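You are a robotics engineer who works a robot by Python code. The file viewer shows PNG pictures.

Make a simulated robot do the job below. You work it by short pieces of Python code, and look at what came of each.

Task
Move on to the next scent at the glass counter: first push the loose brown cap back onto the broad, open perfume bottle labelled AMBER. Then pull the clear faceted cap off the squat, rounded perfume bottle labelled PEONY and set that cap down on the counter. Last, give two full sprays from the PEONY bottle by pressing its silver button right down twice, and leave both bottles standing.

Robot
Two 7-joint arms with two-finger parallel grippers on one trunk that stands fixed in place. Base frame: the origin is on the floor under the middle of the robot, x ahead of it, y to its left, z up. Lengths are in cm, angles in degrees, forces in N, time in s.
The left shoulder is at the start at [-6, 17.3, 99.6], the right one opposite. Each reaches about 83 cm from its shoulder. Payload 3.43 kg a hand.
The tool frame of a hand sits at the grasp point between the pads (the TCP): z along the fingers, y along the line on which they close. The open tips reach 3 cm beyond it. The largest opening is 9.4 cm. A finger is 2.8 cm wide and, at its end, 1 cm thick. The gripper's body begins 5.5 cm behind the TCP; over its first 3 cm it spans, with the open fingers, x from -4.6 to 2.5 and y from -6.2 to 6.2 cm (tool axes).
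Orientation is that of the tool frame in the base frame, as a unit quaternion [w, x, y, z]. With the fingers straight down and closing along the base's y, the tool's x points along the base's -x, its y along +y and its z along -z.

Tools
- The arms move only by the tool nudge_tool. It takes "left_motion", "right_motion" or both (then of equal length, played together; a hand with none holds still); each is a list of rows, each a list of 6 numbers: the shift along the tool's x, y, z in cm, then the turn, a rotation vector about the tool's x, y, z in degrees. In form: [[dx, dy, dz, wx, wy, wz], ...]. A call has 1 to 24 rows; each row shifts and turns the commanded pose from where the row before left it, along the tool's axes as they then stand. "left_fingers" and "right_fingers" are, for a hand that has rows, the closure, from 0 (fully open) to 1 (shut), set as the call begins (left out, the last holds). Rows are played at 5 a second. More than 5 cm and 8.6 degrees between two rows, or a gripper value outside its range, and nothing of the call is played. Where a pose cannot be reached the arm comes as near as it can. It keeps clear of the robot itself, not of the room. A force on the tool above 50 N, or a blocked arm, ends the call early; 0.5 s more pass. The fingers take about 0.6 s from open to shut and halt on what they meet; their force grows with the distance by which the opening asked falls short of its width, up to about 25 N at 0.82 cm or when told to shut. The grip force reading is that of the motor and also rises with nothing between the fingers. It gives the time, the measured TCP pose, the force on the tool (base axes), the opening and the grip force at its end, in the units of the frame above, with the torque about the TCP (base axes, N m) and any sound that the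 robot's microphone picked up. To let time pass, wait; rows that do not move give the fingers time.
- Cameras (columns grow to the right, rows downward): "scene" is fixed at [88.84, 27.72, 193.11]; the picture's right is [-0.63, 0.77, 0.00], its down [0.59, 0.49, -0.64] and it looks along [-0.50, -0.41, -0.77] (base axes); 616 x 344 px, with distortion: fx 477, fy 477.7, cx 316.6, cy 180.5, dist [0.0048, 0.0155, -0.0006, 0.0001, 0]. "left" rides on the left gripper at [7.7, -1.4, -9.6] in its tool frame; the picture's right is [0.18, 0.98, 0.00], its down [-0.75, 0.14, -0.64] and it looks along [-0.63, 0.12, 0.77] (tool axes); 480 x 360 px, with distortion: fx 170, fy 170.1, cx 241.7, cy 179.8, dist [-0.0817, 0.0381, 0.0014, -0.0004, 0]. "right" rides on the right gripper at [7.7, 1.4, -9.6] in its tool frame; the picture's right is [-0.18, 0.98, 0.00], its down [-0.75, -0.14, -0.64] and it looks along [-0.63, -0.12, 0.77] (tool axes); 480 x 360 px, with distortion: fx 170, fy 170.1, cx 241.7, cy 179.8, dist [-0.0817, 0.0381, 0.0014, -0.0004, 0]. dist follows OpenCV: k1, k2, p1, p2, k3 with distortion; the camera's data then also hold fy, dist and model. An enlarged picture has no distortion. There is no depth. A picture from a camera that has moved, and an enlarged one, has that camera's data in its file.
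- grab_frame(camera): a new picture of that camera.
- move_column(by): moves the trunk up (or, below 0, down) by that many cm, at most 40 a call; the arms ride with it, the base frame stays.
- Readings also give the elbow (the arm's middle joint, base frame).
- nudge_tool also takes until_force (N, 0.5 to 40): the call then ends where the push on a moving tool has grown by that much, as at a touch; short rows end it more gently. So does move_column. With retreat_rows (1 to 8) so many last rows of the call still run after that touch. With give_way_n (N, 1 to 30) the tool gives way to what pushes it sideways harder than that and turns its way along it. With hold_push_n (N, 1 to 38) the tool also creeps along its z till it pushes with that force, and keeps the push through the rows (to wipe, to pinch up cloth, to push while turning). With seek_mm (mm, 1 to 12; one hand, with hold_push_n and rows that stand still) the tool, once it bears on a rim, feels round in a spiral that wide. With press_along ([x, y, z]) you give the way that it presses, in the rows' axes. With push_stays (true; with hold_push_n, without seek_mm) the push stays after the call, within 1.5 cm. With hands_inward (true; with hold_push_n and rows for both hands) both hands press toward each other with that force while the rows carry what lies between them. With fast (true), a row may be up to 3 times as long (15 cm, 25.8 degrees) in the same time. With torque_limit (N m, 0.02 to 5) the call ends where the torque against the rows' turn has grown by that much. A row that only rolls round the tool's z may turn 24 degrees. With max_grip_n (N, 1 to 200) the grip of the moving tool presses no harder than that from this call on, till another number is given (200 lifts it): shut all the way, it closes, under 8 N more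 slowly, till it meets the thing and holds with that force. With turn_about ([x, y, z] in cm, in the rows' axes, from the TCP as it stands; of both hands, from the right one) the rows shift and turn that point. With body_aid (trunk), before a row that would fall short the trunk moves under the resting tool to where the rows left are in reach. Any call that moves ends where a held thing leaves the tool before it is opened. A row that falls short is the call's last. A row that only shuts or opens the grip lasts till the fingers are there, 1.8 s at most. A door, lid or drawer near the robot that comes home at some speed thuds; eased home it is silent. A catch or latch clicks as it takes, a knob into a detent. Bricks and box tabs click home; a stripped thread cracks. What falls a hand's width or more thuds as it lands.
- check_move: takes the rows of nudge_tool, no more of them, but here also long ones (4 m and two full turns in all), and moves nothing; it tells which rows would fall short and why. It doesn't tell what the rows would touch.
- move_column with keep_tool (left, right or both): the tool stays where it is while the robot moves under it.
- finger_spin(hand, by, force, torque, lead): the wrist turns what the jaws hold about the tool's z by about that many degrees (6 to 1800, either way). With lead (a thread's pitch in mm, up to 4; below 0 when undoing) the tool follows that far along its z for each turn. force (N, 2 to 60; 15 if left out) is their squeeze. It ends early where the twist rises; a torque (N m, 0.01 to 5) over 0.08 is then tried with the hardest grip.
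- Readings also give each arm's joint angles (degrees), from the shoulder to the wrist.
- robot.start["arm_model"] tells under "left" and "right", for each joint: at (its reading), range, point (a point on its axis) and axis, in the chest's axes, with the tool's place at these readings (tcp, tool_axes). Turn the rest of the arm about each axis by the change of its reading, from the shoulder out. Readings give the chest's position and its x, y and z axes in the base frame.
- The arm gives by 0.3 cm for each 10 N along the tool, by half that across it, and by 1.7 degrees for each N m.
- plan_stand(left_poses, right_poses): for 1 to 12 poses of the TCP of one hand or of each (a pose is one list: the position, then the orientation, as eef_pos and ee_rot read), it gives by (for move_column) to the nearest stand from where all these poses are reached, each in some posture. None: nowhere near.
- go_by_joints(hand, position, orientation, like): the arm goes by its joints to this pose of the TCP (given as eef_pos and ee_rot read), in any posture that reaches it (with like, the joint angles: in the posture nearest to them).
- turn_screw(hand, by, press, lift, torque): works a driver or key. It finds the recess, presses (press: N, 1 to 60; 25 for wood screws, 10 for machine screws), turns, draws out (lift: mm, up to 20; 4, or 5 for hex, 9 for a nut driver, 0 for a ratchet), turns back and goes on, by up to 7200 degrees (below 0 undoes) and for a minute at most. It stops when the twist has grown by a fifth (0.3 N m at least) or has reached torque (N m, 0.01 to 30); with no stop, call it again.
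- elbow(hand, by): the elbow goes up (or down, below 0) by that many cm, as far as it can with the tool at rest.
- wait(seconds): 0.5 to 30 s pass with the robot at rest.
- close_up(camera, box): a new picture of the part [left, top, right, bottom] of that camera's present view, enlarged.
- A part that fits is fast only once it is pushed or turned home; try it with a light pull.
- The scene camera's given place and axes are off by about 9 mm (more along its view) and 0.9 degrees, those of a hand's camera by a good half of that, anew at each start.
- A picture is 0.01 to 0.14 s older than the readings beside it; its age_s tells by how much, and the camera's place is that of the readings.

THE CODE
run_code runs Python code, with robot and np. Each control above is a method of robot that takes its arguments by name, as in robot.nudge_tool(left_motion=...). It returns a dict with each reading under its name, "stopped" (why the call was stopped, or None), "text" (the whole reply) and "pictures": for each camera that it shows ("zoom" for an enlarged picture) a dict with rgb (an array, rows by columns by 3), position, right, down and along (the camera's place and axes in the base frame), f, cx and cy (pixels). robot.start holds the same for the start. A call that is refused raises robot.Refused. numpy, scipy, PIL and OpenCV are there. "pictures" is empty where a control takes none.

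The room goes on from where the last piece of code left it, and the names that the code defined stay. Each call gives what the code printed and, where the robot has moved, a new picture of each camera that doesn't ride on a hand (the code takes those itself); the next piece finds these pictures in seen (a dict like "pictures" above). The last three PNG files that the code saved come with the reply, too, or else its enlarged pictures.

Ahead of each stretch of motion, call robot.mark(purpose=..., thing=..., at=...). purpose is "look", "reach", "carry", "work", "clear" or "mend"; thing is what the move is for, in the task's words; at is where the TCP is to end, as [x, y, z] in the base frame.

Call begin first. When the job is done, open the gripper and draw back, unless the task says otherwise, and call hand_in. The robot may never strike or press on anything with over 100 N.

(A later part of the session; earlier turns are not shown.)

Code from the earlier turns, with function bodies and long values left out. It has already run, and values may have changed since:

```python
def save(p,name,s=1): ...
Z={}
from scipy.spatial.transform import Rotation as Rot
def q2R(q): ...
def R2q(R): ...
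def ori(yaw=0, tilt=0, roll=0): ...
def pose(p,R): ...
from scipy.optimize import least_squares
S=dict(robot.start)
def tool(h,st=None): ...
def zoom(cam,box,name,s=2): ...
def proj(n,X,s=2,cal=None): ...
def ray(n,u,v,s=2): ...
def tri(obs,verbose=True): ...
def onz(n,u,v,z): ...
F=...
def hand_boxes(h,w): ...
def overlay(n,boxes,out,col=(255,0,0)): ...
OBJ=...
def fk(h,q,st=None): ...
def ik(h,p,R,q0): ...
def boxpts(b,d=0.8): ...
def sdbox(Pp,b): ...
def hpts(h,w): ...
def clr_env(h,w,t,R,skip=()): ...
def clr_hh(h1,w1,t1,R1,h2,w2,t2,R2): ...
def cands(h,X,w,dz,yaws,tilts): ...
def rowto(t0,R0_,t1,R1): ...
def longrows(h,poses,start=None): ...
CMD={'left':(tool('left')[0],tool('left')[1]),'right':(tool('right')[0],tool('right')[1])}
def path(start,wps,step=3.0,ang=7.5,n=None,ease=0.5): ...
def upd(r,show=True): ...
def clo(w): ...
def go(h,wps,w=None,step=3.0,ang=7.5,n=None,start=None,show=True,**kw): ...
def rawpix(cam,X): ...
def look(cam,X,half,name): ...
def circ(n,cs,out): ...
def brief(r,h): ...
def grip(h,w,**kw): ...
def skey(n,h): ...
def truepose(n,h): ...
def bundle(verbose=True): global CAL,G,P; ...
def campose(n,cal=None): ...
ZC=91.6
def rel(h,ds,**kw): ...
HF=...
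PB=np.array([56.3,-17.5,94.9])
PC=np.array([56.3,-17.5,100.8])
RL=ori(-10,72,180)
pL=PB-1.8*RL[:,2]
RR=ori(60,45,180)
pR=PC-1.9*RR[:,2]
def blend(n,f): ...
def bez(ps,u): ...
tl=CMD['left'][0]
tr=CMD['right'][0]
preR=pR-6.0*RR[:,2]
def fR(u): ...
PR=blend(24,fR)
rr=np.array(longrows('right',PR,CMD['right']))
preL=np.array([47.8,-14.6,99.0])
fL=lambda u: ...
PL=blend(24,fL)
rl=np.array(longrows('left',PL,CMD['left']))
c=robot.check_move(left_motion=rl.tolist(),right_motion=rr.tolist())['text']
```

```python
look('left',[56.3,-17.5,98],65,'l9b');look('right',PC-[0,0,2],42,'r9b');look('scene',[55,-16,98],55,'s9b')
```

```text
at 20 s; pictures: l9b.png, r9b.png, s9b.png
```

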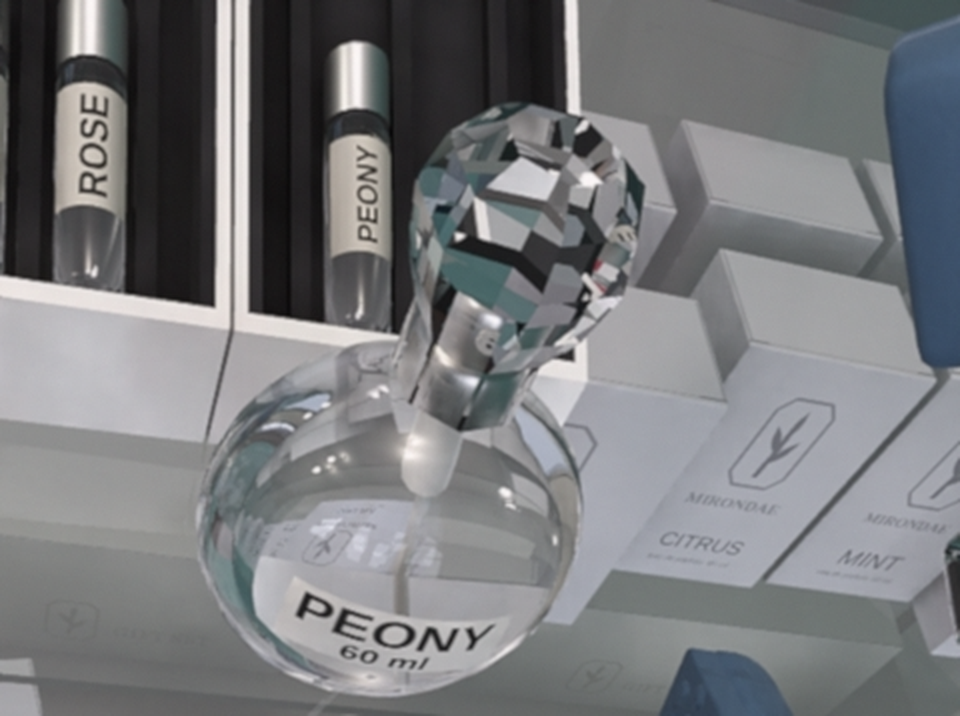

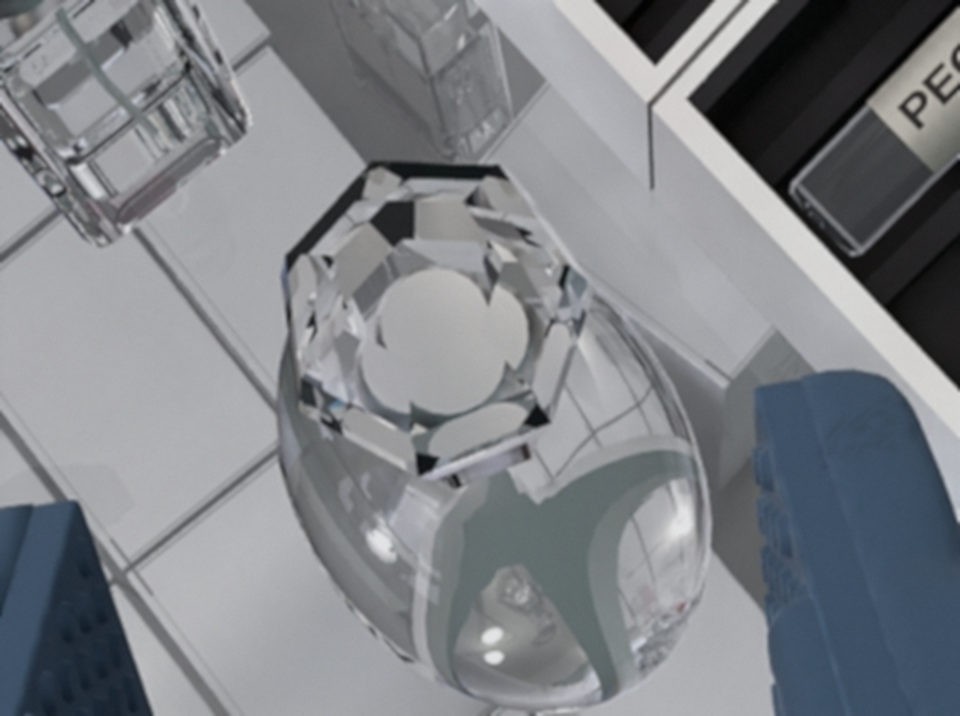

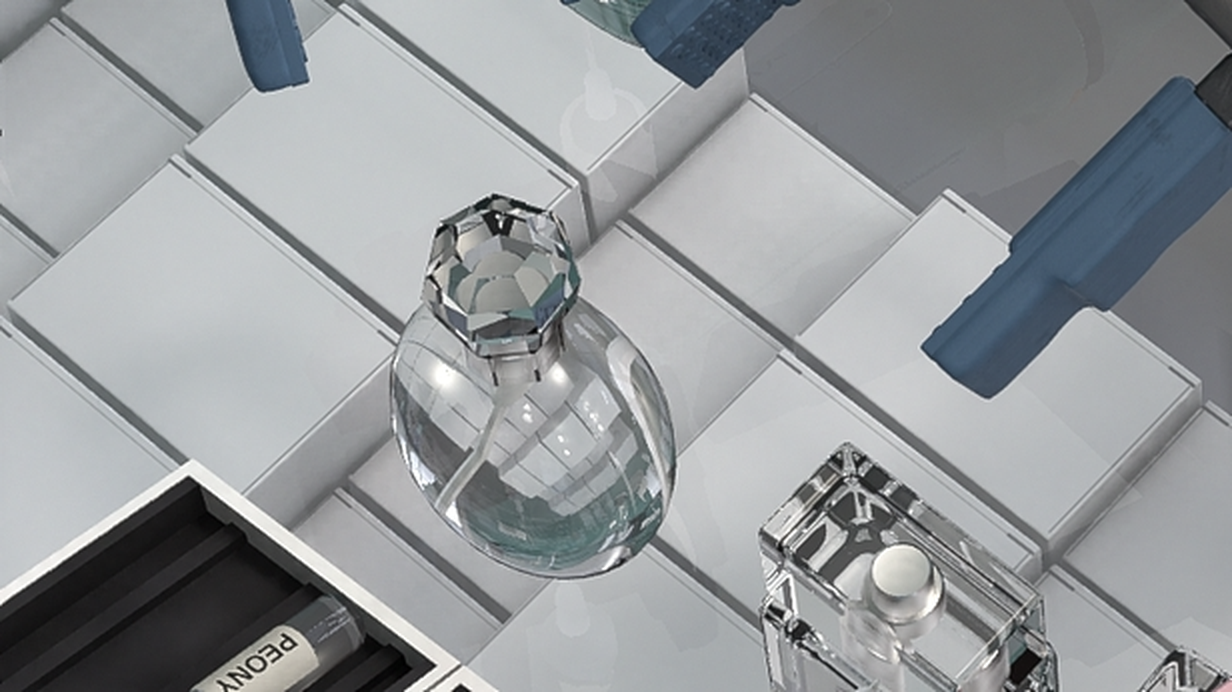

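```python
F['tray']+=[('r9a',816,462),('l9a',628,332)]
F['trayj']=[('s9b',452,657),('r9b',650,103),('l9b',232,328)]
F['trayi']=[('s9b',191,476),('r9a',817,438),('rb',251,514)]
F['trayk']=[('s9b',433,662),('r9b',690,101),('l9b',249,312)]
HF+=[('r9a','right','tip',1,-1,239,449),('r9a','right','tip',-1,-1,297,612),('r9b','right','tip',1,1,754,388),('l9a','left','tip',1,-1,268,418),('l9a','left','tip',1,1,685,487),('l9a','left','tip',-1,1,642,585),
('s9b','left','tip',1,-1,921,348),('r9a','left','tip',-1,-1,79,351)]
bundle()
SIL={'l9b':[(196,520),(214,446),(262,388),(330,349),(583,515),(565,440),(556,597),(490,668),(390,697),(290,672),(222,605)],
'r9b':[(278,420),(298,520),(345,603),(420,675),(530,712),(630,688),(692,615),(712,530),(690,425),(630,325)],
's9b':[(389,390),(400,338),(398,455),(432,515),(490,562),(560,579),(625,562),(665,510),(677,450),(662,380),(620,322)],
'rb':[(283,335),(310,265),(425,214),(530,255),(575,345),(545,420),(320,418)]}
def ellres(x):
    c=x[:3];Rz=Rot.from_euler('z',x[6],degrees=True).as_matrix();r=[]
    for n,pts in SIL.items():
        for u,v in pts:
            o,d=ray(n,u,v);o=(Rz.T@(o-c))/x[3:6];d=(Rz.T@d)/x[3:6];d/=np.linalg.norm(d)
            r.append((np.linalg.norm(o-(o@d)*d)-1)*3)
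    return np.array(r)
s=least_squares(ellres,[56.3,-17.5,94.7,2.1,3.4,3.4,0]);print('ellipsoid',np.round(s.x,2),np.std(s.fun))
EL=s.x
gc=tri([('r9b',430,308),('l9b',527,225),('s9b',502,274)])
V=np.array([onz('r9b',u,v,101.2) for u,v in[(368,161),(502,165),(589,283),(551,420),(419,477),(301,405),(286,260)]])
print(V.mean(0),np.round(np.linalg.norm(V-V.mean(0),axis=1),2),np.round(np.degrees(np.arctan2(*(V-V.mean(0))[:,1::-1].T))))
for uv in[(100,250),(252,128)]:print('lily foot',onz('r9b',*uv,91.8))
for uv in[(256,190),(256,258)]:print('lily top',onz('l9a',*uv,99.4))
for uv in[(847,441),(759,532)]:print('lily top',onz('s9b',*uv,99.4))
def onx(n,u,v,x):
    o,d=ray(n,u,v);return o+d*(x-o[0])/d[0]
print('skirt front',onx('l9b',462,430,EL[0]-1.1))
```

```text
trayj s9b [7.  1.7]
hl left tip -1 1 [-3.  -2.9]
scene [ 0.71  0.16  2.15  0.09  0.44 -0.59]
left [-0.14 -0.14  0.3   0.85 -0.11  0.44]
right [-0.28 -0.52  0.44  0.17 -0.41 -0.12]
G [ 1.31  2.98  2.38 -6.24  2.13  3.88  0.22 -0.17  0.09] cost 53.98019014339582
left [ 30.    1.  121.5] [ 0.06 -0.18 -0.09 -0.04 -0.04 -0.02]
left [ 48.  -14.5  99. ] [-0.04 -0.02  0.13 -0.04 -0.04 -0.04]
right [ 26.  -25.5 124. ] [ 0.13  0.01 -0.06  0.03  0.    0.01]
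right [ 41. -21.  95.] [ 0.01 -0.05  0.05 -0.02 -0.   -0.  ]
right [ 41.  -21.  100.5] [ 0.03 -0.02  0.13 -0.03  0.04 -0.01]
right [ 45.5 -27.  106. ] [-0.02  0.19 -0.07  0.02  0.02  0.  ]
right [ 46. -27. 104.] [-0.04  0.04 -0.02  0.07 -0.    0.02]
right [ 53.5 -22.5 106.5] [-0.1   0.02 -0.03  0.01  0.01 -0.02]
cap [ 40.99 -21.03  93.76] [0.06 0.06 0.09]
amb [ 45.95 -26.95 101.65] [0.06 0.06 0.08]
ced [ 58.53 -35.98 101.65] [0.09 0.09 0.11]
oce [ 57.01 -43.16 100.24] [0.09 0.11 0.12]
rose [ 54.34   0.15 101.09] [0.08 0.08 0.12]
tray [ 61.12 -22.32  94.48] [0.07 0.06 0.1 ]
corner [ 34.85 -65.91  91.39] [0.14 0.28 0.29]
jas [ 52.25  11.92 100.82] [0.09 0.1  0.11]
tray2 [59.48 10.44 94.55] [0.31 0.2  0.29]
noz [ 45.32 -26.96 101.26] [0.06 0.06 0.09]
trayj [ 60.76 -14.99  94.65] [0.07 0.06 0.1 ]
trayi [ 61.42 -21.95  94.67] [0.07 0.06 0.1 ]
trayk [ 61.14 -15.3   94.7 ] [0.07 0.06 0.09]
ellipsoid [ 56.23 -17.51  94.66   2.52   3.26   3.41  -4.81] 0.051305653231019856
[ 56.23 -17.47 100.69] [0.04, 0.03, 0.02]
[ 56.20570992 -17.64984934 101.2       ] [1.58 1.51 1.49 1.57 1.59 1.49 1.47] [  74.   26.  -31.  -82. -131.  178.  121.]
lily foot [ 54.02449324 -10.33820385  91.8       ]
lily foot [ 56.89987937 -10.36622792  91.8       ]
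lily top [ 57.31505782 -10.38121383  99.4       ]
lily top [ 55.17997201 -10.52933208  99.4       ]
lily top [ 54.11573129 -10.43520736  99.4       ]
lily top [ 56.59662688 -10.4049526   99.4       ]
skirt front [ 55.12731271 -17.42619786  98.16478031]
at 20 s; pictures: none, as the robot has not moved
```

```python
PB=np.array([56.23,-17.5,94.8]);PC=np.array([56.23,-17.5,100.7])
OBJ['lily']=[[53.9,57.0],[-10.5,-5.3],[ZC,99.5]]
RL=ori(-10,72,180);pL=PB-1.7*RL[:,2]
def clr_peony(h,w,t,R):
    Pp=(t+hpts(h,w)@R.T-EL[:3])/EL[3:6];return round(float((np.linalg.norm(Pp,axis=1).min()-1)*3),2)
wps=[(pL-3.6*RL[:,2]+[0,.1,0.1],RL),(pL,RL)]
for p in path(CMD['left'],wps,1.3): print(np.round(p[0],1),clr_env('left',7.9,*p),clr_peony('left',7.9,*p),clr_hh('right',4.8,*CMD['right'],'left',7.9,*p))
c=robot.check_move(left_motion=longrows('left',path(CMD['left'],wps,1.3),CMD['left']))['text'];print(c)
if 'every row' in c:
    robot.mark(purpose='reach',thing='body of the PEONY bottle',at=[float(x) for x in pL])
    brief(go('left',wps,w=7.9,step=1.3,show=False),'left');print(pL)
    look('left',[56.3,-17,96],110,'l10a');look('right',PB,80,'r10a');look('scene',[53,-17,97],65,'s10a')
```

```text
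[ 48.2 -14.9  98.6] (1.74, 'lily') 4.65 (3.88, 'tip1')
[ 49.  -15.5  97.9] (1.05, 'lily') 3.7 (4.25, 'fin1')
[ 49.9 -16.   97.3] (1.12, 'lily') 2.8 (4.62, 'fin1')
[ 50.8 -16.4  96.8] (0.96, 'amber') 1.84 (4.97, 'fin1')
[ 51.8 -16.7  96.3] (0.83, 'amber') 1.07 (5.18, 'rail')
[ 52.9 -17.   95.8] (0.76, 'amber') 0.66 (4.26, 'cam')
[ 54.  -17.2  95.5] (0.76, 'amber') 0.64 (3.35, 'cam')
[ 54.6 -17.2  95.3] (0.8, 'amber') 0.67 (3.0, 'cam')
every row is in reach
t 22.0 stop None pos [54.73, -17.18, 95.36] rot [0.05, 0.805, -0.072, 0.586] F [0.0, -0.1, 0.2] M [-0.01, 0.01, -0.01] w 7.89 g 0.1
[ 54.63776669 -17.21924631  95.32532889]
at 22 s; pictures: scene, l10a.png, r10a.png, s10a.png
```

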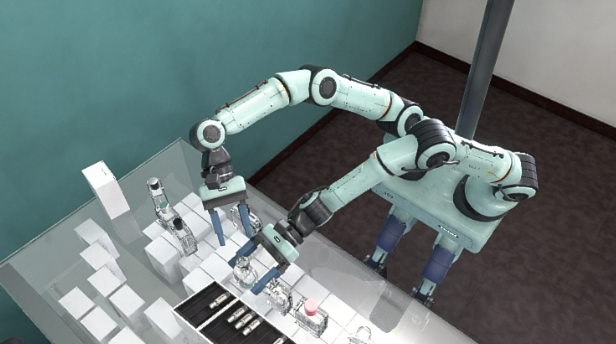

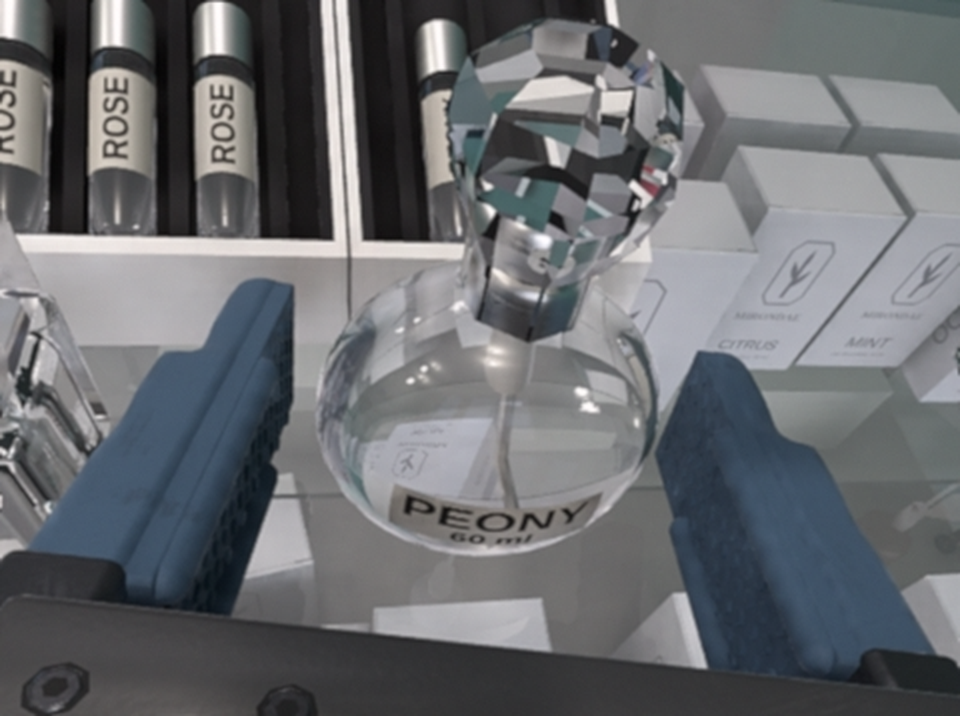

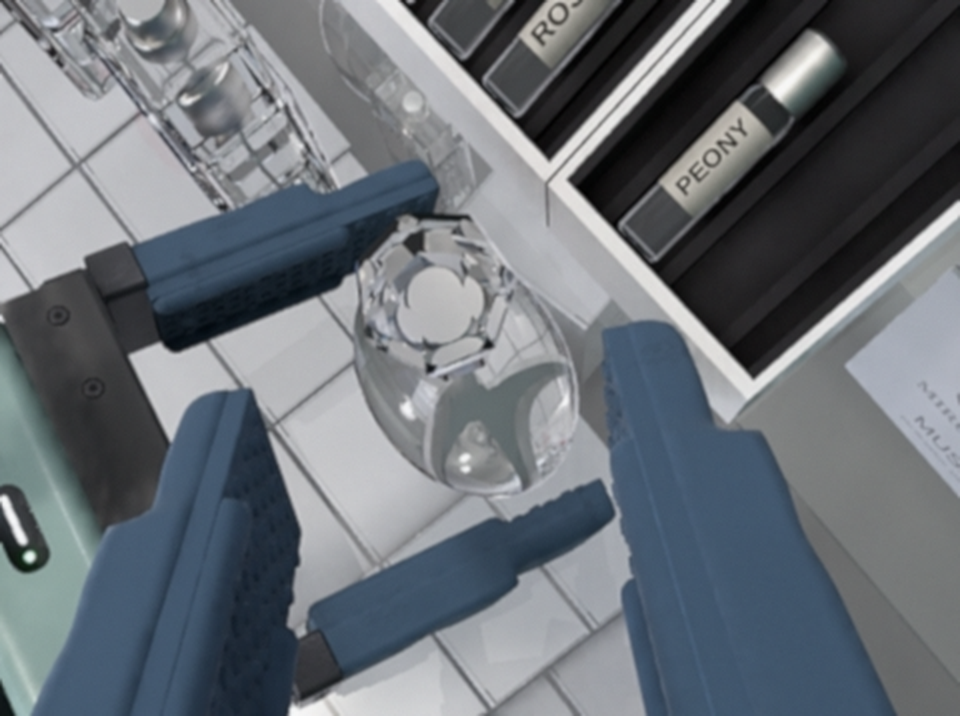

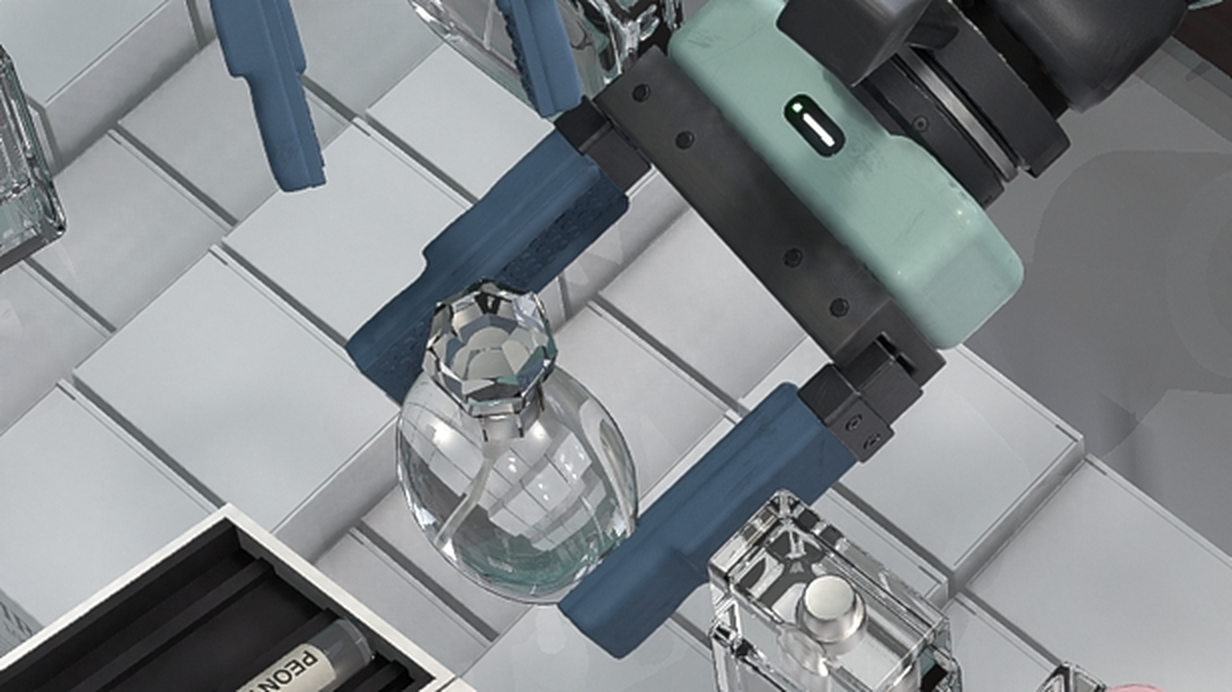

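```python
robot.mark(purpose='reach',thing='body of the PEONY bottle',at=[float(x) for x in pL])
grip('left',0)
look('right',PC-[0,0,1.9],42,'r11b');look('left',[56.3,-17,96],110,'l11a');look('scene',[53,-17,97],65,'s11a')
RR=ori(61,45,180);pR=PC+[0.06,-0.04,0]-1.9*RR[:,2]
print(clr_hh('right',4.4,pR,RR,'left',6.5,pL,RL),clr_env('right',4.4,pR,RR),clr_peony('right',3.0,pR,RR))
print(robot.check_move(right_motion=longrows('right',[(pR,RR),(pR+[0,0,3.5],RR)],CMD['right']))['text'])
print([Z[n][k] for n in('r9b','r11b') for k in('f','cx','cy')])
```

```text
t 23.0 stop None pos [54.72, -17.17, 95.33] rot [0.05, 0.805, -0.071, 0.587] F [0.4, 0.2, 0.6] M [0.01, 0.03, 0.0] w 6.53 g 25.0
(1.99, 'cam') (3.7, 'ambcap') 1.12
every row is in reach
[945.5, 203.8, 401.9, 945.5, 209.3, 401.9]
at 23 s; pictures: scene, r11b.png, l11a.png, s11a.png
```

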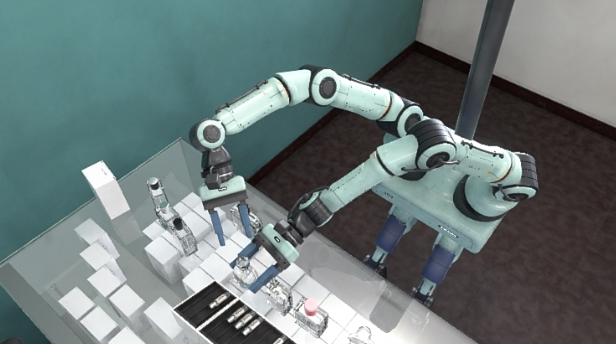

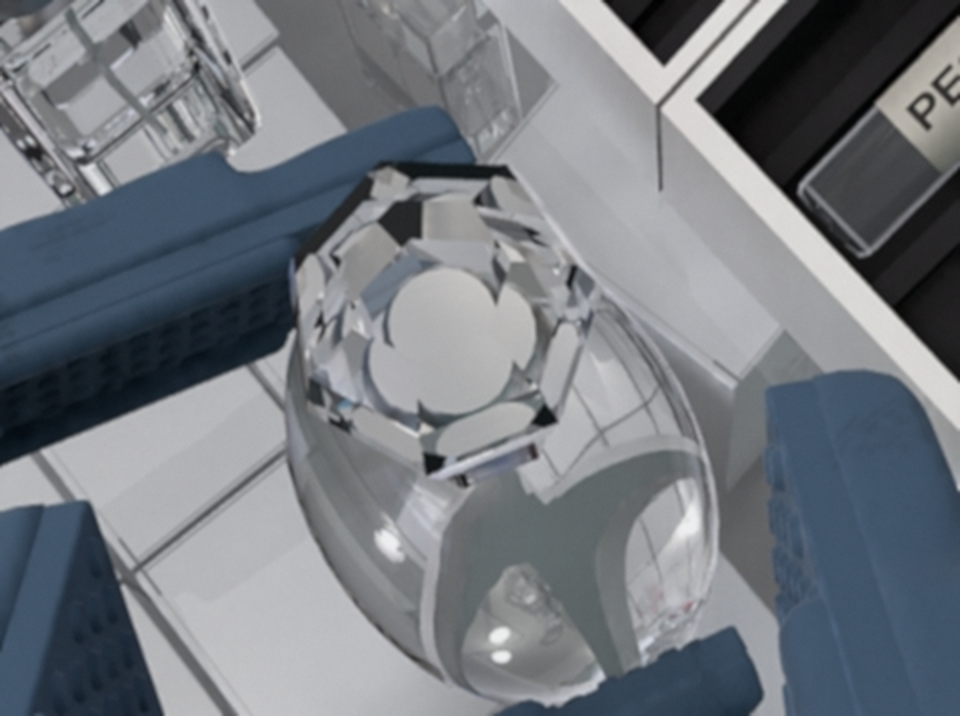

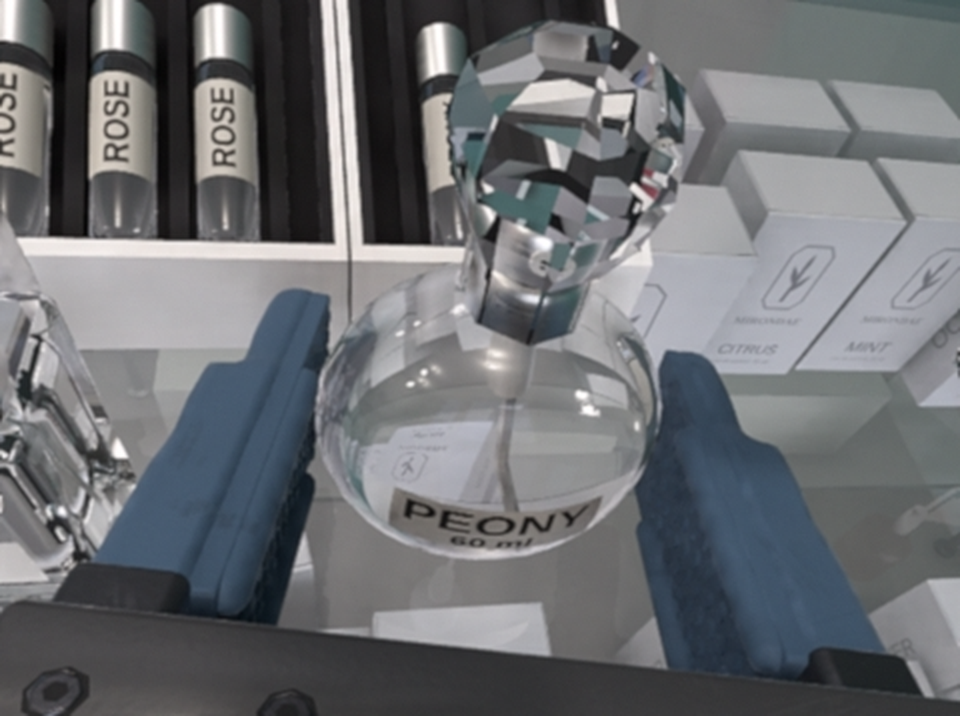

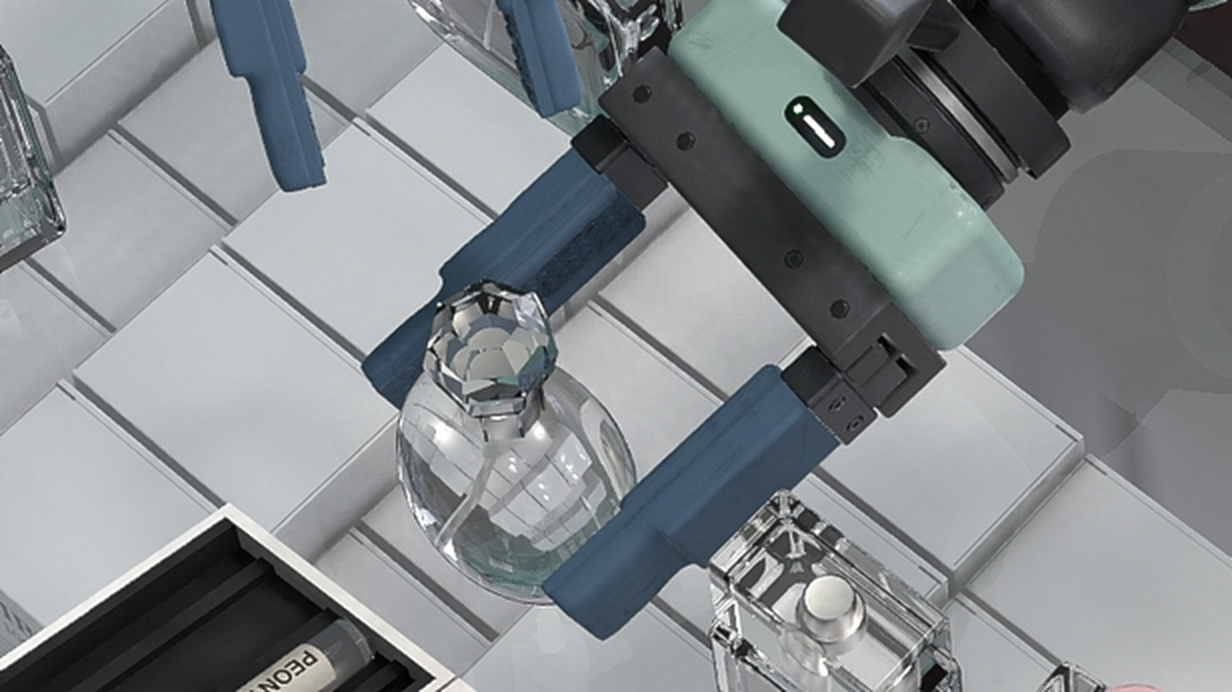

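```python
pR=PC+[0.06,-0.06,0.1]-1.75*RR[:,2]
robot.mark(purpose='reach',thing='clear faceted cap of the PEONY bottle',at=[float(x) for x in pR])
brief(go('right',[(pR,RR)],w=4.4,step=1.4,show=False),'right');print(pR,S['left_contact_force'])
look('right',PC,60,'r12a');look('left',PC-[0,0,1],90,'l12a');look('scene',[53,-19,100],65,'s12a')
```

```text
t 24.7 stop None pos [55.72, -18.66, 101.88] rot [-0.196, 0.796, 0.469, 0.329] F [0.2, 0.5, 0.0] M [-0.02, -0.02, 0.02] w 4.43 g 0.0
[ 55.6900787  -18.64228667 102.03743687] [0.9, 0.2, -1.7]
at 25 s; pictures: scene, r12a.png, l12a.png, s12a.png
```

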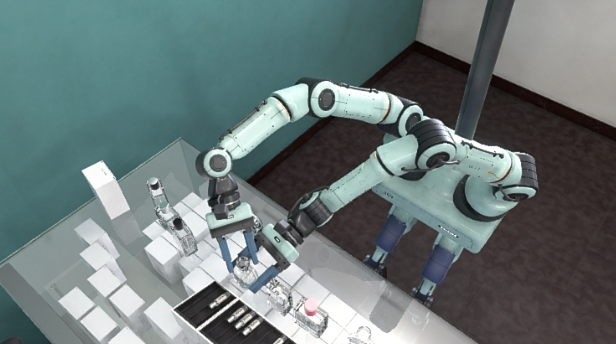

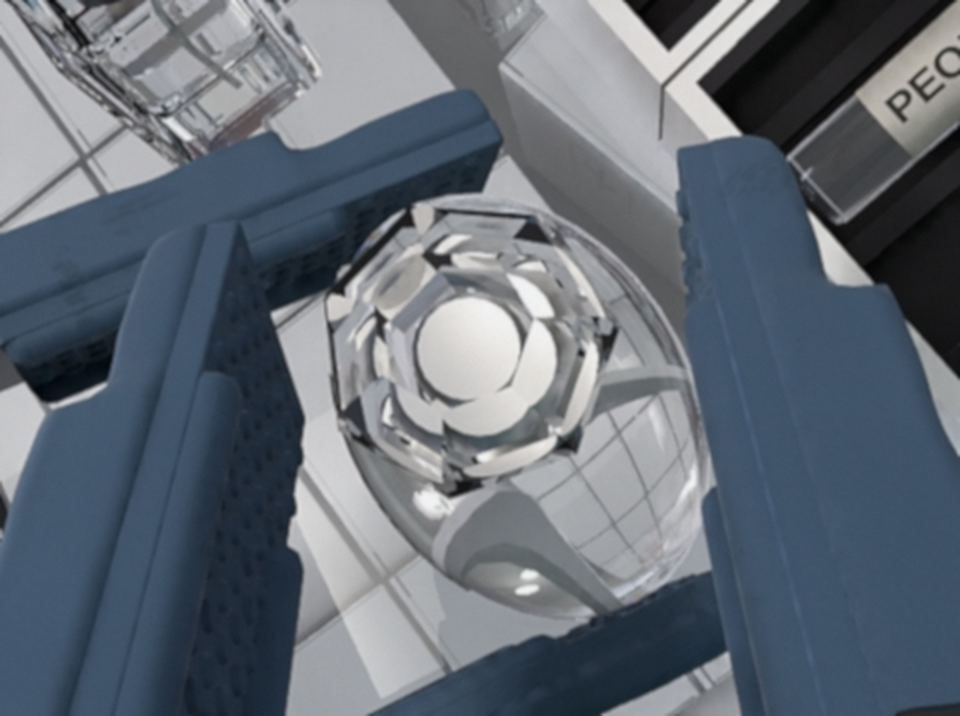

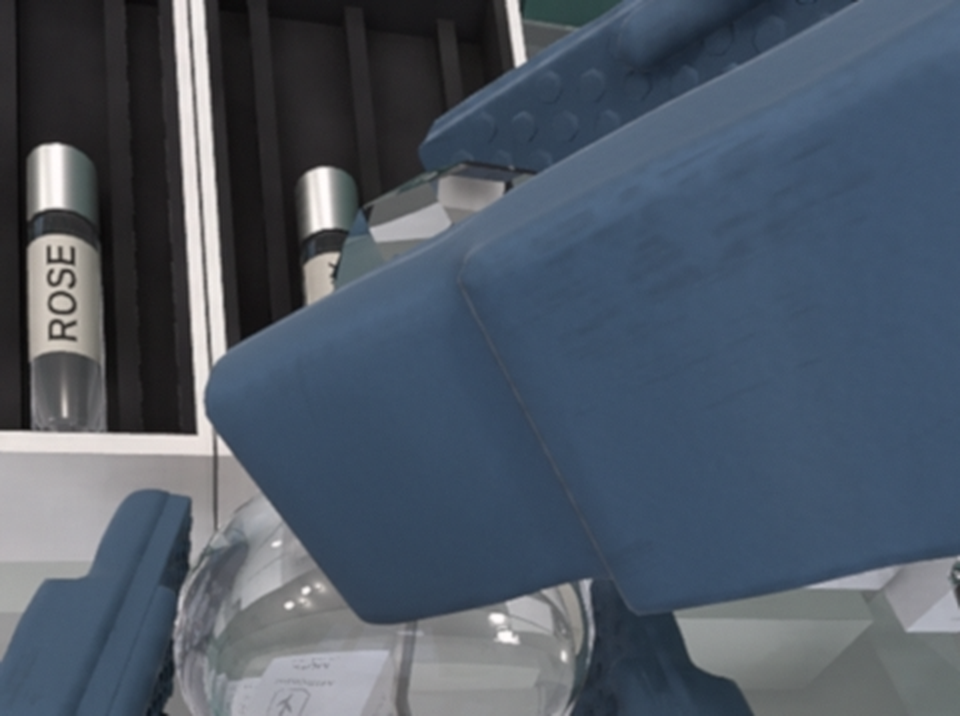

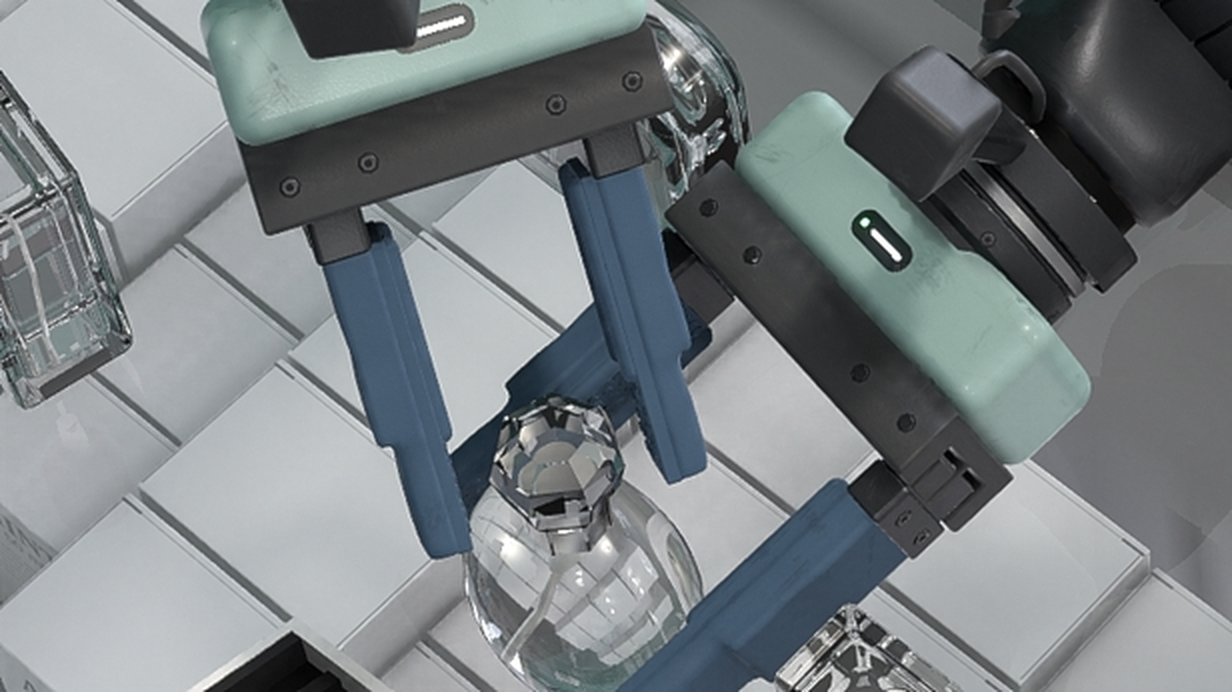

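```python
t,R=tool('right')
V=np.array([onz('r12a',u,v,100.9) for u,v in[(412,203),(535,215),(620,330),(577,453),(448,498),(338,425),(326,298)]])
VT=(V-t)@R;print(np.round(VT,2),V.mean(0))
off=(VT[:,1].max()+VT[:,1].min())/2;print(off)
if abs(off)<0.2:
    grip('right',0);print(S['left_contact_force'])
    look('right',PC,60,'r13a');look('scene',[53,-19,100],65,'s13a')
```

```text
[[ 1.36 -0.42  2.75]
 [ 1.13  0.78  2.52]
 [ 0.24  1.45  1.62]
 [-0.56  0.87  0.82]
 [-0.75 -0.44  0.64]
 [-0.14 -1.44  1.26]
 [ 0.78 -1.41  2.17]] [ 56.31614284 -17.39186939 100.9       ]
0.0016010425006225404
t 25.3 stop None pos [55.69, -18.62, 101.9] rot [-0.196, 0.796, 0.468, 0.33] F [0.2, 0.5, 0.4] M [0.02, 0.0, 0.02] w 2.94 g 24.6
[0.1, -0.6, 0.2]
at 25 s; pictures: scene, r13a.png, s13a.png
```

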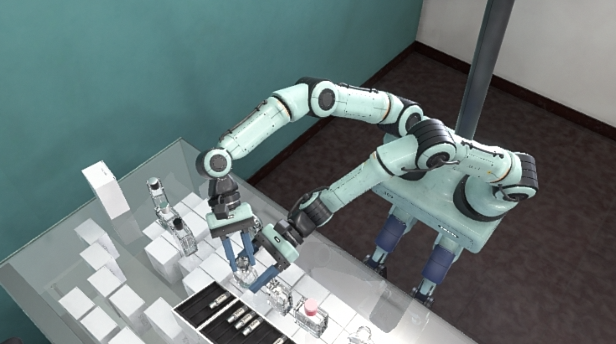

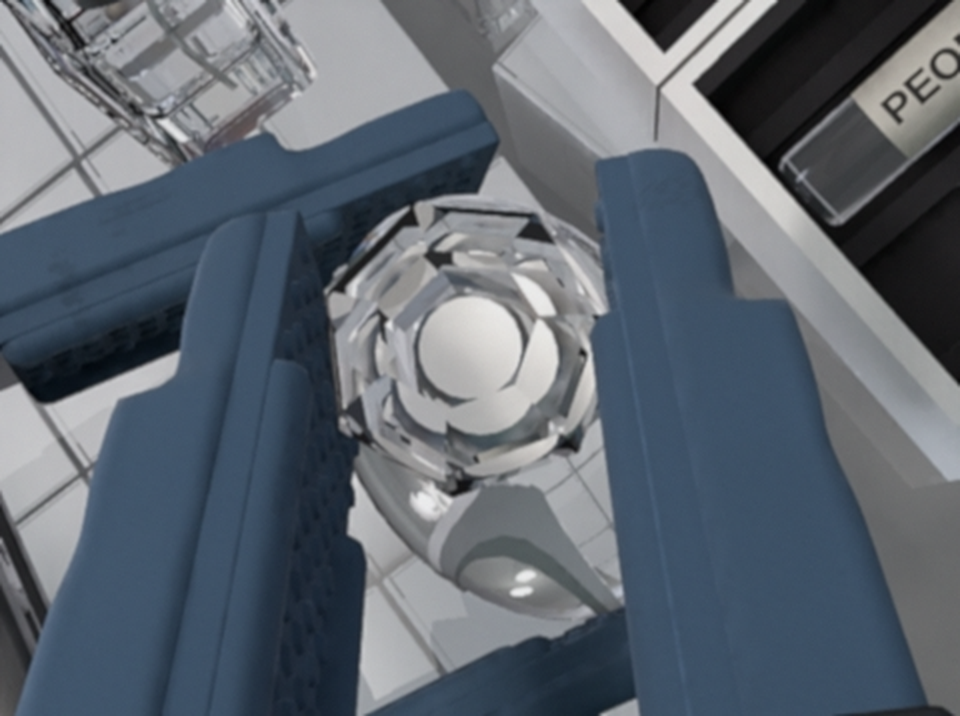

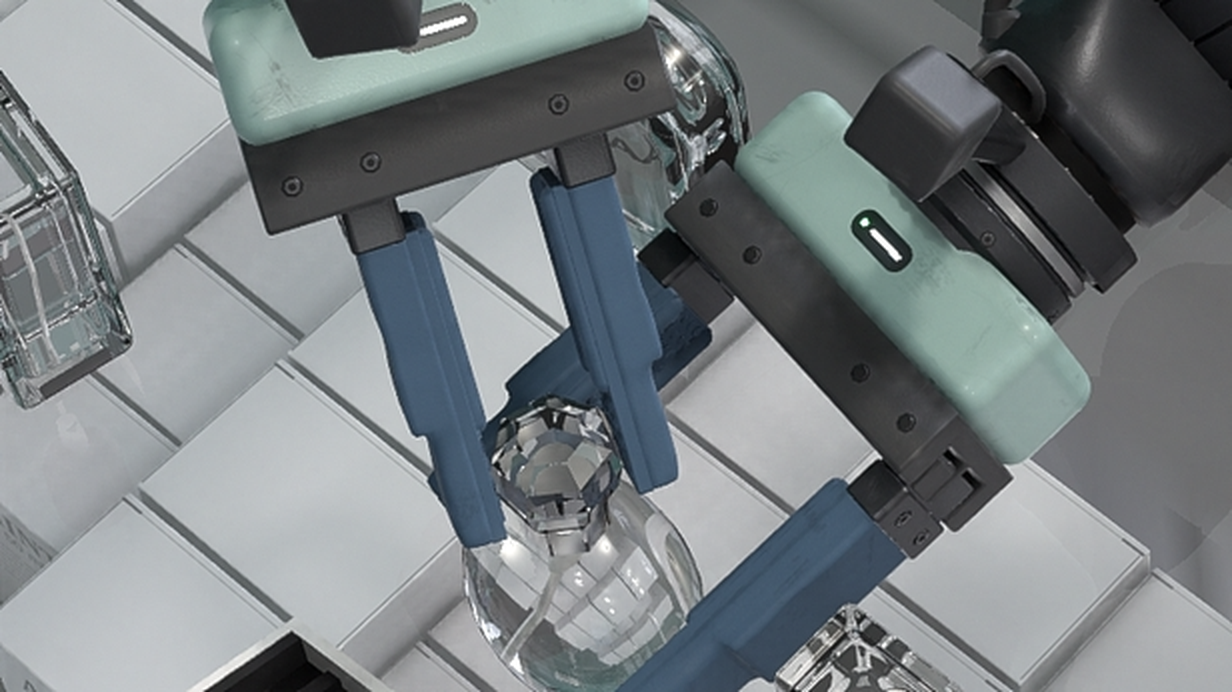

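```python
robot.mark(purpose='work',thing='pull the clear faceted cap off the PEONY bottle',at=[float(x) for x in pR+[0,0,3.2]])
rel('right',[[0,0,.25]]*6+[[0,0,.5],[0,0,.6],[0,0,.6]],until_force=30);print(S['left_contact_force'],S['left_eef_pos'],S['left_gripper_width'],S['right_joint angles'])
look('right',PC+[0,0,3],60,'r14a');look('left',PC-[0,0,.5],110,'l14a');look('scene',[53,-19,100],65,'s14a')
```

```text
t 27.6 stop None pos [55.72, -18.75, 105.02] rot [-0.195, 0.797, 0.468, 0.329] F [0.3, 0.1, -0.4] M [-0.01, -0.01, 0.01] w 2.94 g 24.9
   > heard: pop
[-0.1, 0.2, 0.8] [54.7, -17.18, 95.34] 6.53 [7.1, 37.3, 6.8, 45.4, 19.3, 71.6, 106.3]
at 28 s; pictures: scene, r14a.png, l14a.png, s14a.png
```

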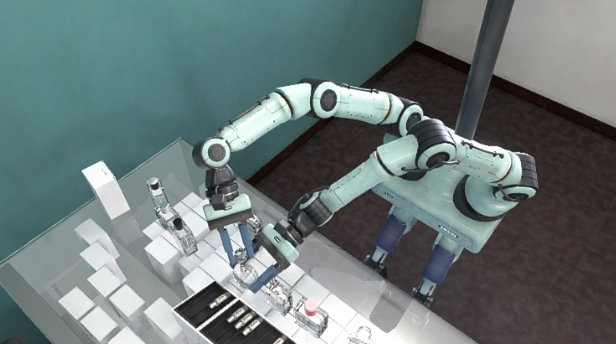

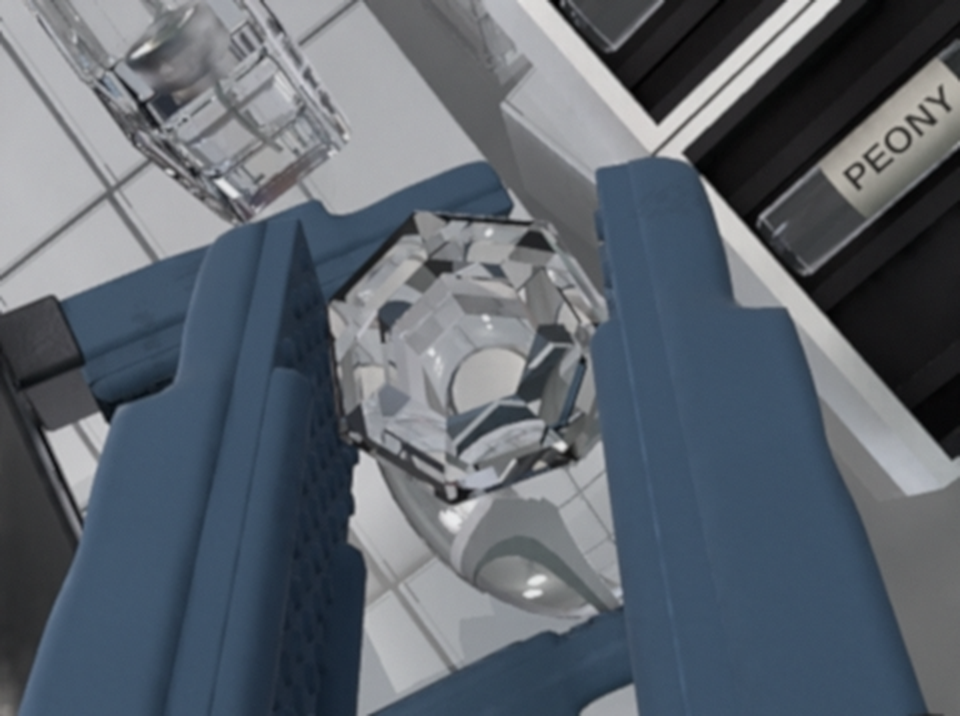

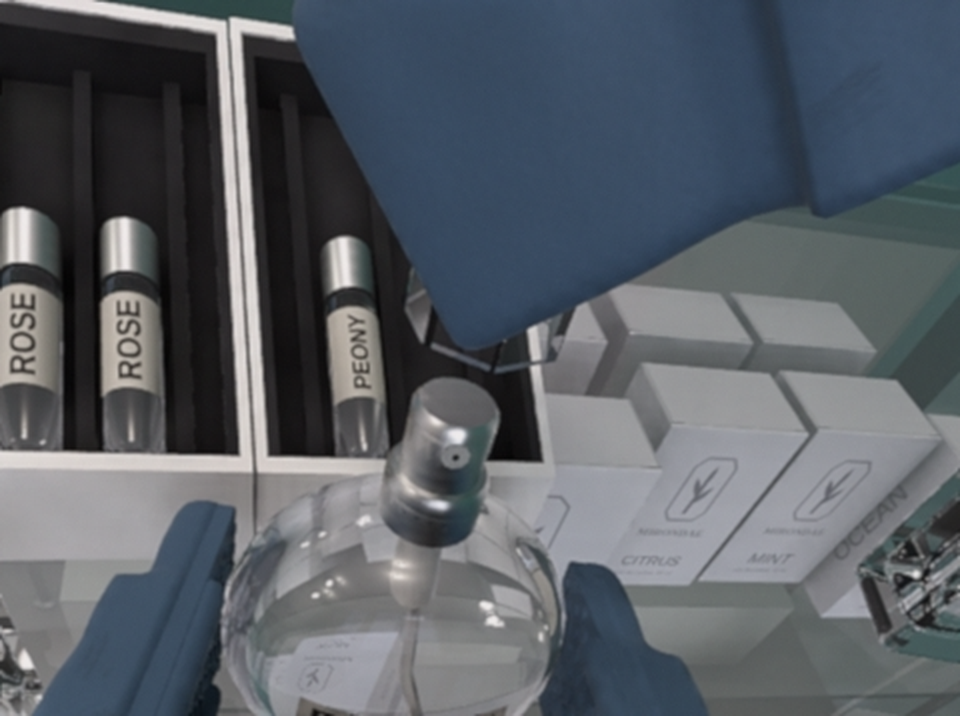

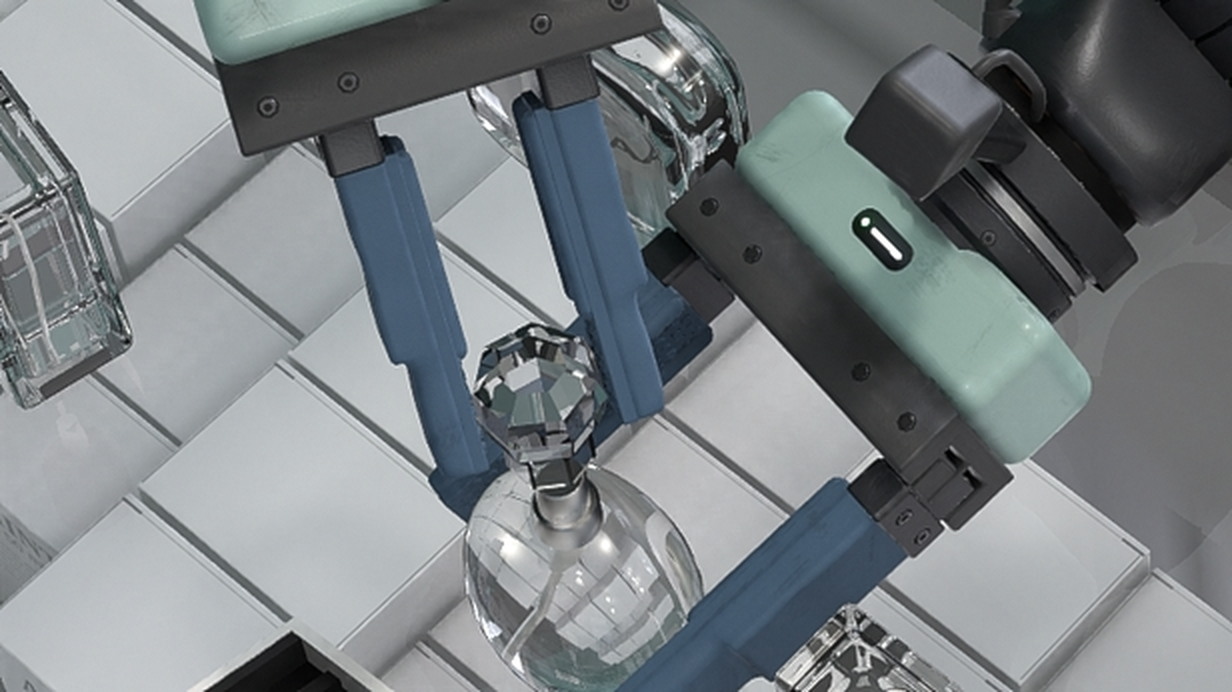

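```python
vet=tri([('zd',403,136),('lc',6,368)])
OBJ['ocean']=[[54.5,59.5],[-46.3,-40],[ZC,100.4]];OBJ['vet']=[[vet[0]-3.2,vet[0]+3.2],[vet[1]-3.8,vet[1]+3.8],[ZC,vet[2]]];OBJ['cedar']=[[56,61],[-39.3,-32.7],[ZC,101.9]]
out=[]
for yaw in(50,61,72):
    R_=ori(yaw,45,180)
    for x in np.arange(39,57,1.):
        for y in np.arange(-42,-22,1.):
            p=np.array([x,y,94.2])-1.75*R_[:,2]
            c=clr_env('right',4.4,p,R_,('counter',))
            if c[0]>1.8:
                h=clr_hh('right',4.4,p,R_,'left',6.5,pL,RL)
                if h[0]>2: out.append((round(np.hypot(x-56.2,y+17.5),1),yaw,x,y,c,h))
out.sort()
for o in out[:14]:print(o)
for yaw in(61,):
    print([o for o in out if o[1]==yaw and o[4][0]>2.6][:8])
```

```text
[ 54.68 -49.56 102.03] [0.09, 0.09]
(np.float64(18.1), 50, np.float64(39.0), np.float64(-23.0), (1.84, 'amber'), (2.03, 'wrist2'))
(np.float64(18.1), 72, np.float64(39.0), np.float64(-23.0), (1.88, 'amber'), (2.57, 'wrist2'))
(np.float64(18.4), 50, np.float64(39.0), np.float64(-24.0), (1.84, 'amber'), (2.86, 'wrist2'))
(np.float64(18.4), 72, np.float64(39.0), np.float64(-24.0), (1.88, 'amber'), (3.3, 'wrist2'))
(np.float64(18.8), 50, np.float64(39.0), np.float64(-25.0), (1.84, 'amber'), (3.72, 'wrist2'))
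(np.float64(18.8), 72, np.float64(39.0), np.float64(-25.0), (1.88, 'amber'), (4.14, 'wrist2'))
(np.float64(19.2), 50, np.float64(39.0), np.float64(-26.0), (1.84, 'amber'), (4.54, 'wrist2'))
(np.float64(19.2), 72, np.float64(39.0), np.float64(-26.0), (1.88, 'amber'), (5.04, 'wrist2'))
(np.float64(19.6), 50, np.float64(39.0), np.float64(-27.0), (1.84, 'amber'), (5.43, 'wrist2'))
(np.float64(19.6), 72, np.float64(39.0), np.float64(-27.0), (1.88, 'amber'), (5.97, 'wrist2'))
(np.float64(20.2), 50, np.float64(39.0), np.float64(-28.0), (1.84, 'amber'), (6.35, 'wrist2'))
(np.float64(20.2), 72, np.float64(39.0), np.float64(-28.0), (1.88, 'amber'), (6.92, 'wrist2'))
(np.float64(20.7), 50, np.float64(39.0), np.float64(-29.0), (1.84, 'amber'), (7.29, 'wrist2'))
(np.float64(20.7), 72, np.float64(39.0), np.float64(-29.0), (1.88, 'amber'), (7.88, 'wrist2'))
[(np.float64(21.9), 61, np.float64(43.0), np.float64(-35.0), (2.64, 'amber'), (12.04, 'house')), (np.float64(22.5), 61, np.float64(42.0), np.float64(-35.0), (2.93, 'amber'), (12.26, 'house')), (np.float64(22.5), 61, np.float64(45.0), np.float64(-37.0), (2.7, 'amber'), (13.58, 'house')), (np.float64(22.5), 61, np.float64(47.0), np.float64(-38.0), (2.97, 'vet'), (14.28, 'rail')), (np.float64(22.7), 61, np.float64(43.0), np.float64(-36.0), (3.09, 'amber'), (13.01, 'house')), (np.float64(22.9), 61, np.float64(46.0), np.float64(-38.0), (3.33, 'amber'), (14.4, 'house')), (np.float64(23.0), 61, np.float64(44.0), np.float64(-37.0), (3.18, 'amber'), (13.77, 'house')), (np.float64(23.2), 61, np.float64(41.0), np.float64(-35.0), (3.0, 'amber'), (12.52, 'house'))]
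at 28 s; pictures: none, as the robot has not moved
```

```python
t0=CMD['right'][0];capoff=np.array([0.6,1.1,-3.89])
pS=np.array([46.5,-38,ZC])-capoff
f=lambda u:(bez([t0,t0+[-4,-10,3],pS+[0.6,-0.3,13],pS+[0,0,1.0]],u),RR)
PS=blend(13,f);cp=boxpts([[-1.5,1.5],[-1.5,1.5],[0,4]])
for p in PS:
    print(np.round(p[0],1),clr_env('right',2.9,*p),round(min(sdbox(cp+p[0]+capoff,b).min() for k,b in OBJ.items()),2),clr_hh('right',2.9,*p,'left',6.5,pL,RL))
rows=longrows('right',PS,CMD['right']);c=robot.check_move(right_motion=rows)['text'];print(c)
ok=all(min(sdbox(cp+p[0]+capoff,b).min() for k,b in OBJ.items() if k!='counter')>1.5 and clr_env('right',2.9,*p,('counter',))[0]>1.5 for p in PS)
if 'every row' in c and ok:
    robot.mark(purpose='carry',thing='clear faceted cap to the counter',at=[float(x) for x in pS])
    r=upd(robot.nudge_tool(right_motion=rows),False);brief(r,'right');CMD['right']=PS[-1]
    if not r['stopped']:
        rel('right',[[0,0,-.3]]*2+[[0,0,-.12]]*7,until_force=2.5)
    look('right',[46.5,-38,93.5],60,'r15a');look('left',[56.2,-17.5,99.3],50,'l15a');look('scene',[50,-27,96],90,'s15a')
```

```text
[ 55.2 -19.9 105.6] (5.91, 'ambcap') 7.14 (3.6, 'cam')
[ 54.1 -22.4 106.2] (6.13, 'ambcap') 6.32 (4.24, 'cam')
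[ 53.1 -24.9 106.7] (4.97, 'ambcap') 5.3 (4.92, 'rail')
[ 52.  -27.3 106.9] (4.01, 'ambcap') 4.28 (6.07, 'rail')
[ 51.  -29.6 107. ] (3.09, 'ambcap') 3.3 (7.69, 'rail')
[ 50.  -31.7 106.7] (2.7, 'ambcap') 2.56 (9.07, 'house')
[ 49.1 -33.7 106.2] (3.37, 'amber') 2.68 (10.25, 'house')
[ 48.2 -35.4 105.3] (3.04, 'amber') 2.16 (11.4, 'house')
[ 47.5 -36.8 104.1] (3.23, 'amber') 2.78 (12.44, 'house')
[ 46.8 -38.  102.5] (3.03, 'amber') 3.85 (13.34, 'house')
[ 46.3 -38.7 100.4] (3.31, 'amber') 4.62 (14.11, 'house')
[ 46.  -39.1  97.9] (3.22, 'counter') 2.44 (14.54, 'car1')
[ 45.9 -39.1  96.5] (1.78, 'counter') 1.0 (14.58, 'car1')
every row is in reach
t 30.7 stop None pos [45.81, -39.03, 96.39] rot [-0.196, 0.796, 0.468, 0.329] F [-0.8, -1.0, 0.2] M [-0.03, 0.0, 0.04] w 2.94 g 24.6
t 32.6 stop stopped in row 7 (right hand): the force on the tool changed by as much as was asked; the commanded pose now lies on the row's line, as far along as the tool got pos [45.99, -39.12, 95.51] rot [-0.196, 0.796, 0.468, 0.329] F [0.3, 0.4, 0.4] M [-0.02, -0.04, 0.01] w 2.94 g 25.6
   > stopped in row 7 (right hand): the force on the tool changed by as much as was asked; the commanded pose now lies on the row's line, as far along as the tool got
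at 33 s; pictures: scene, r15a.png, l15a.png, s15a.png
```

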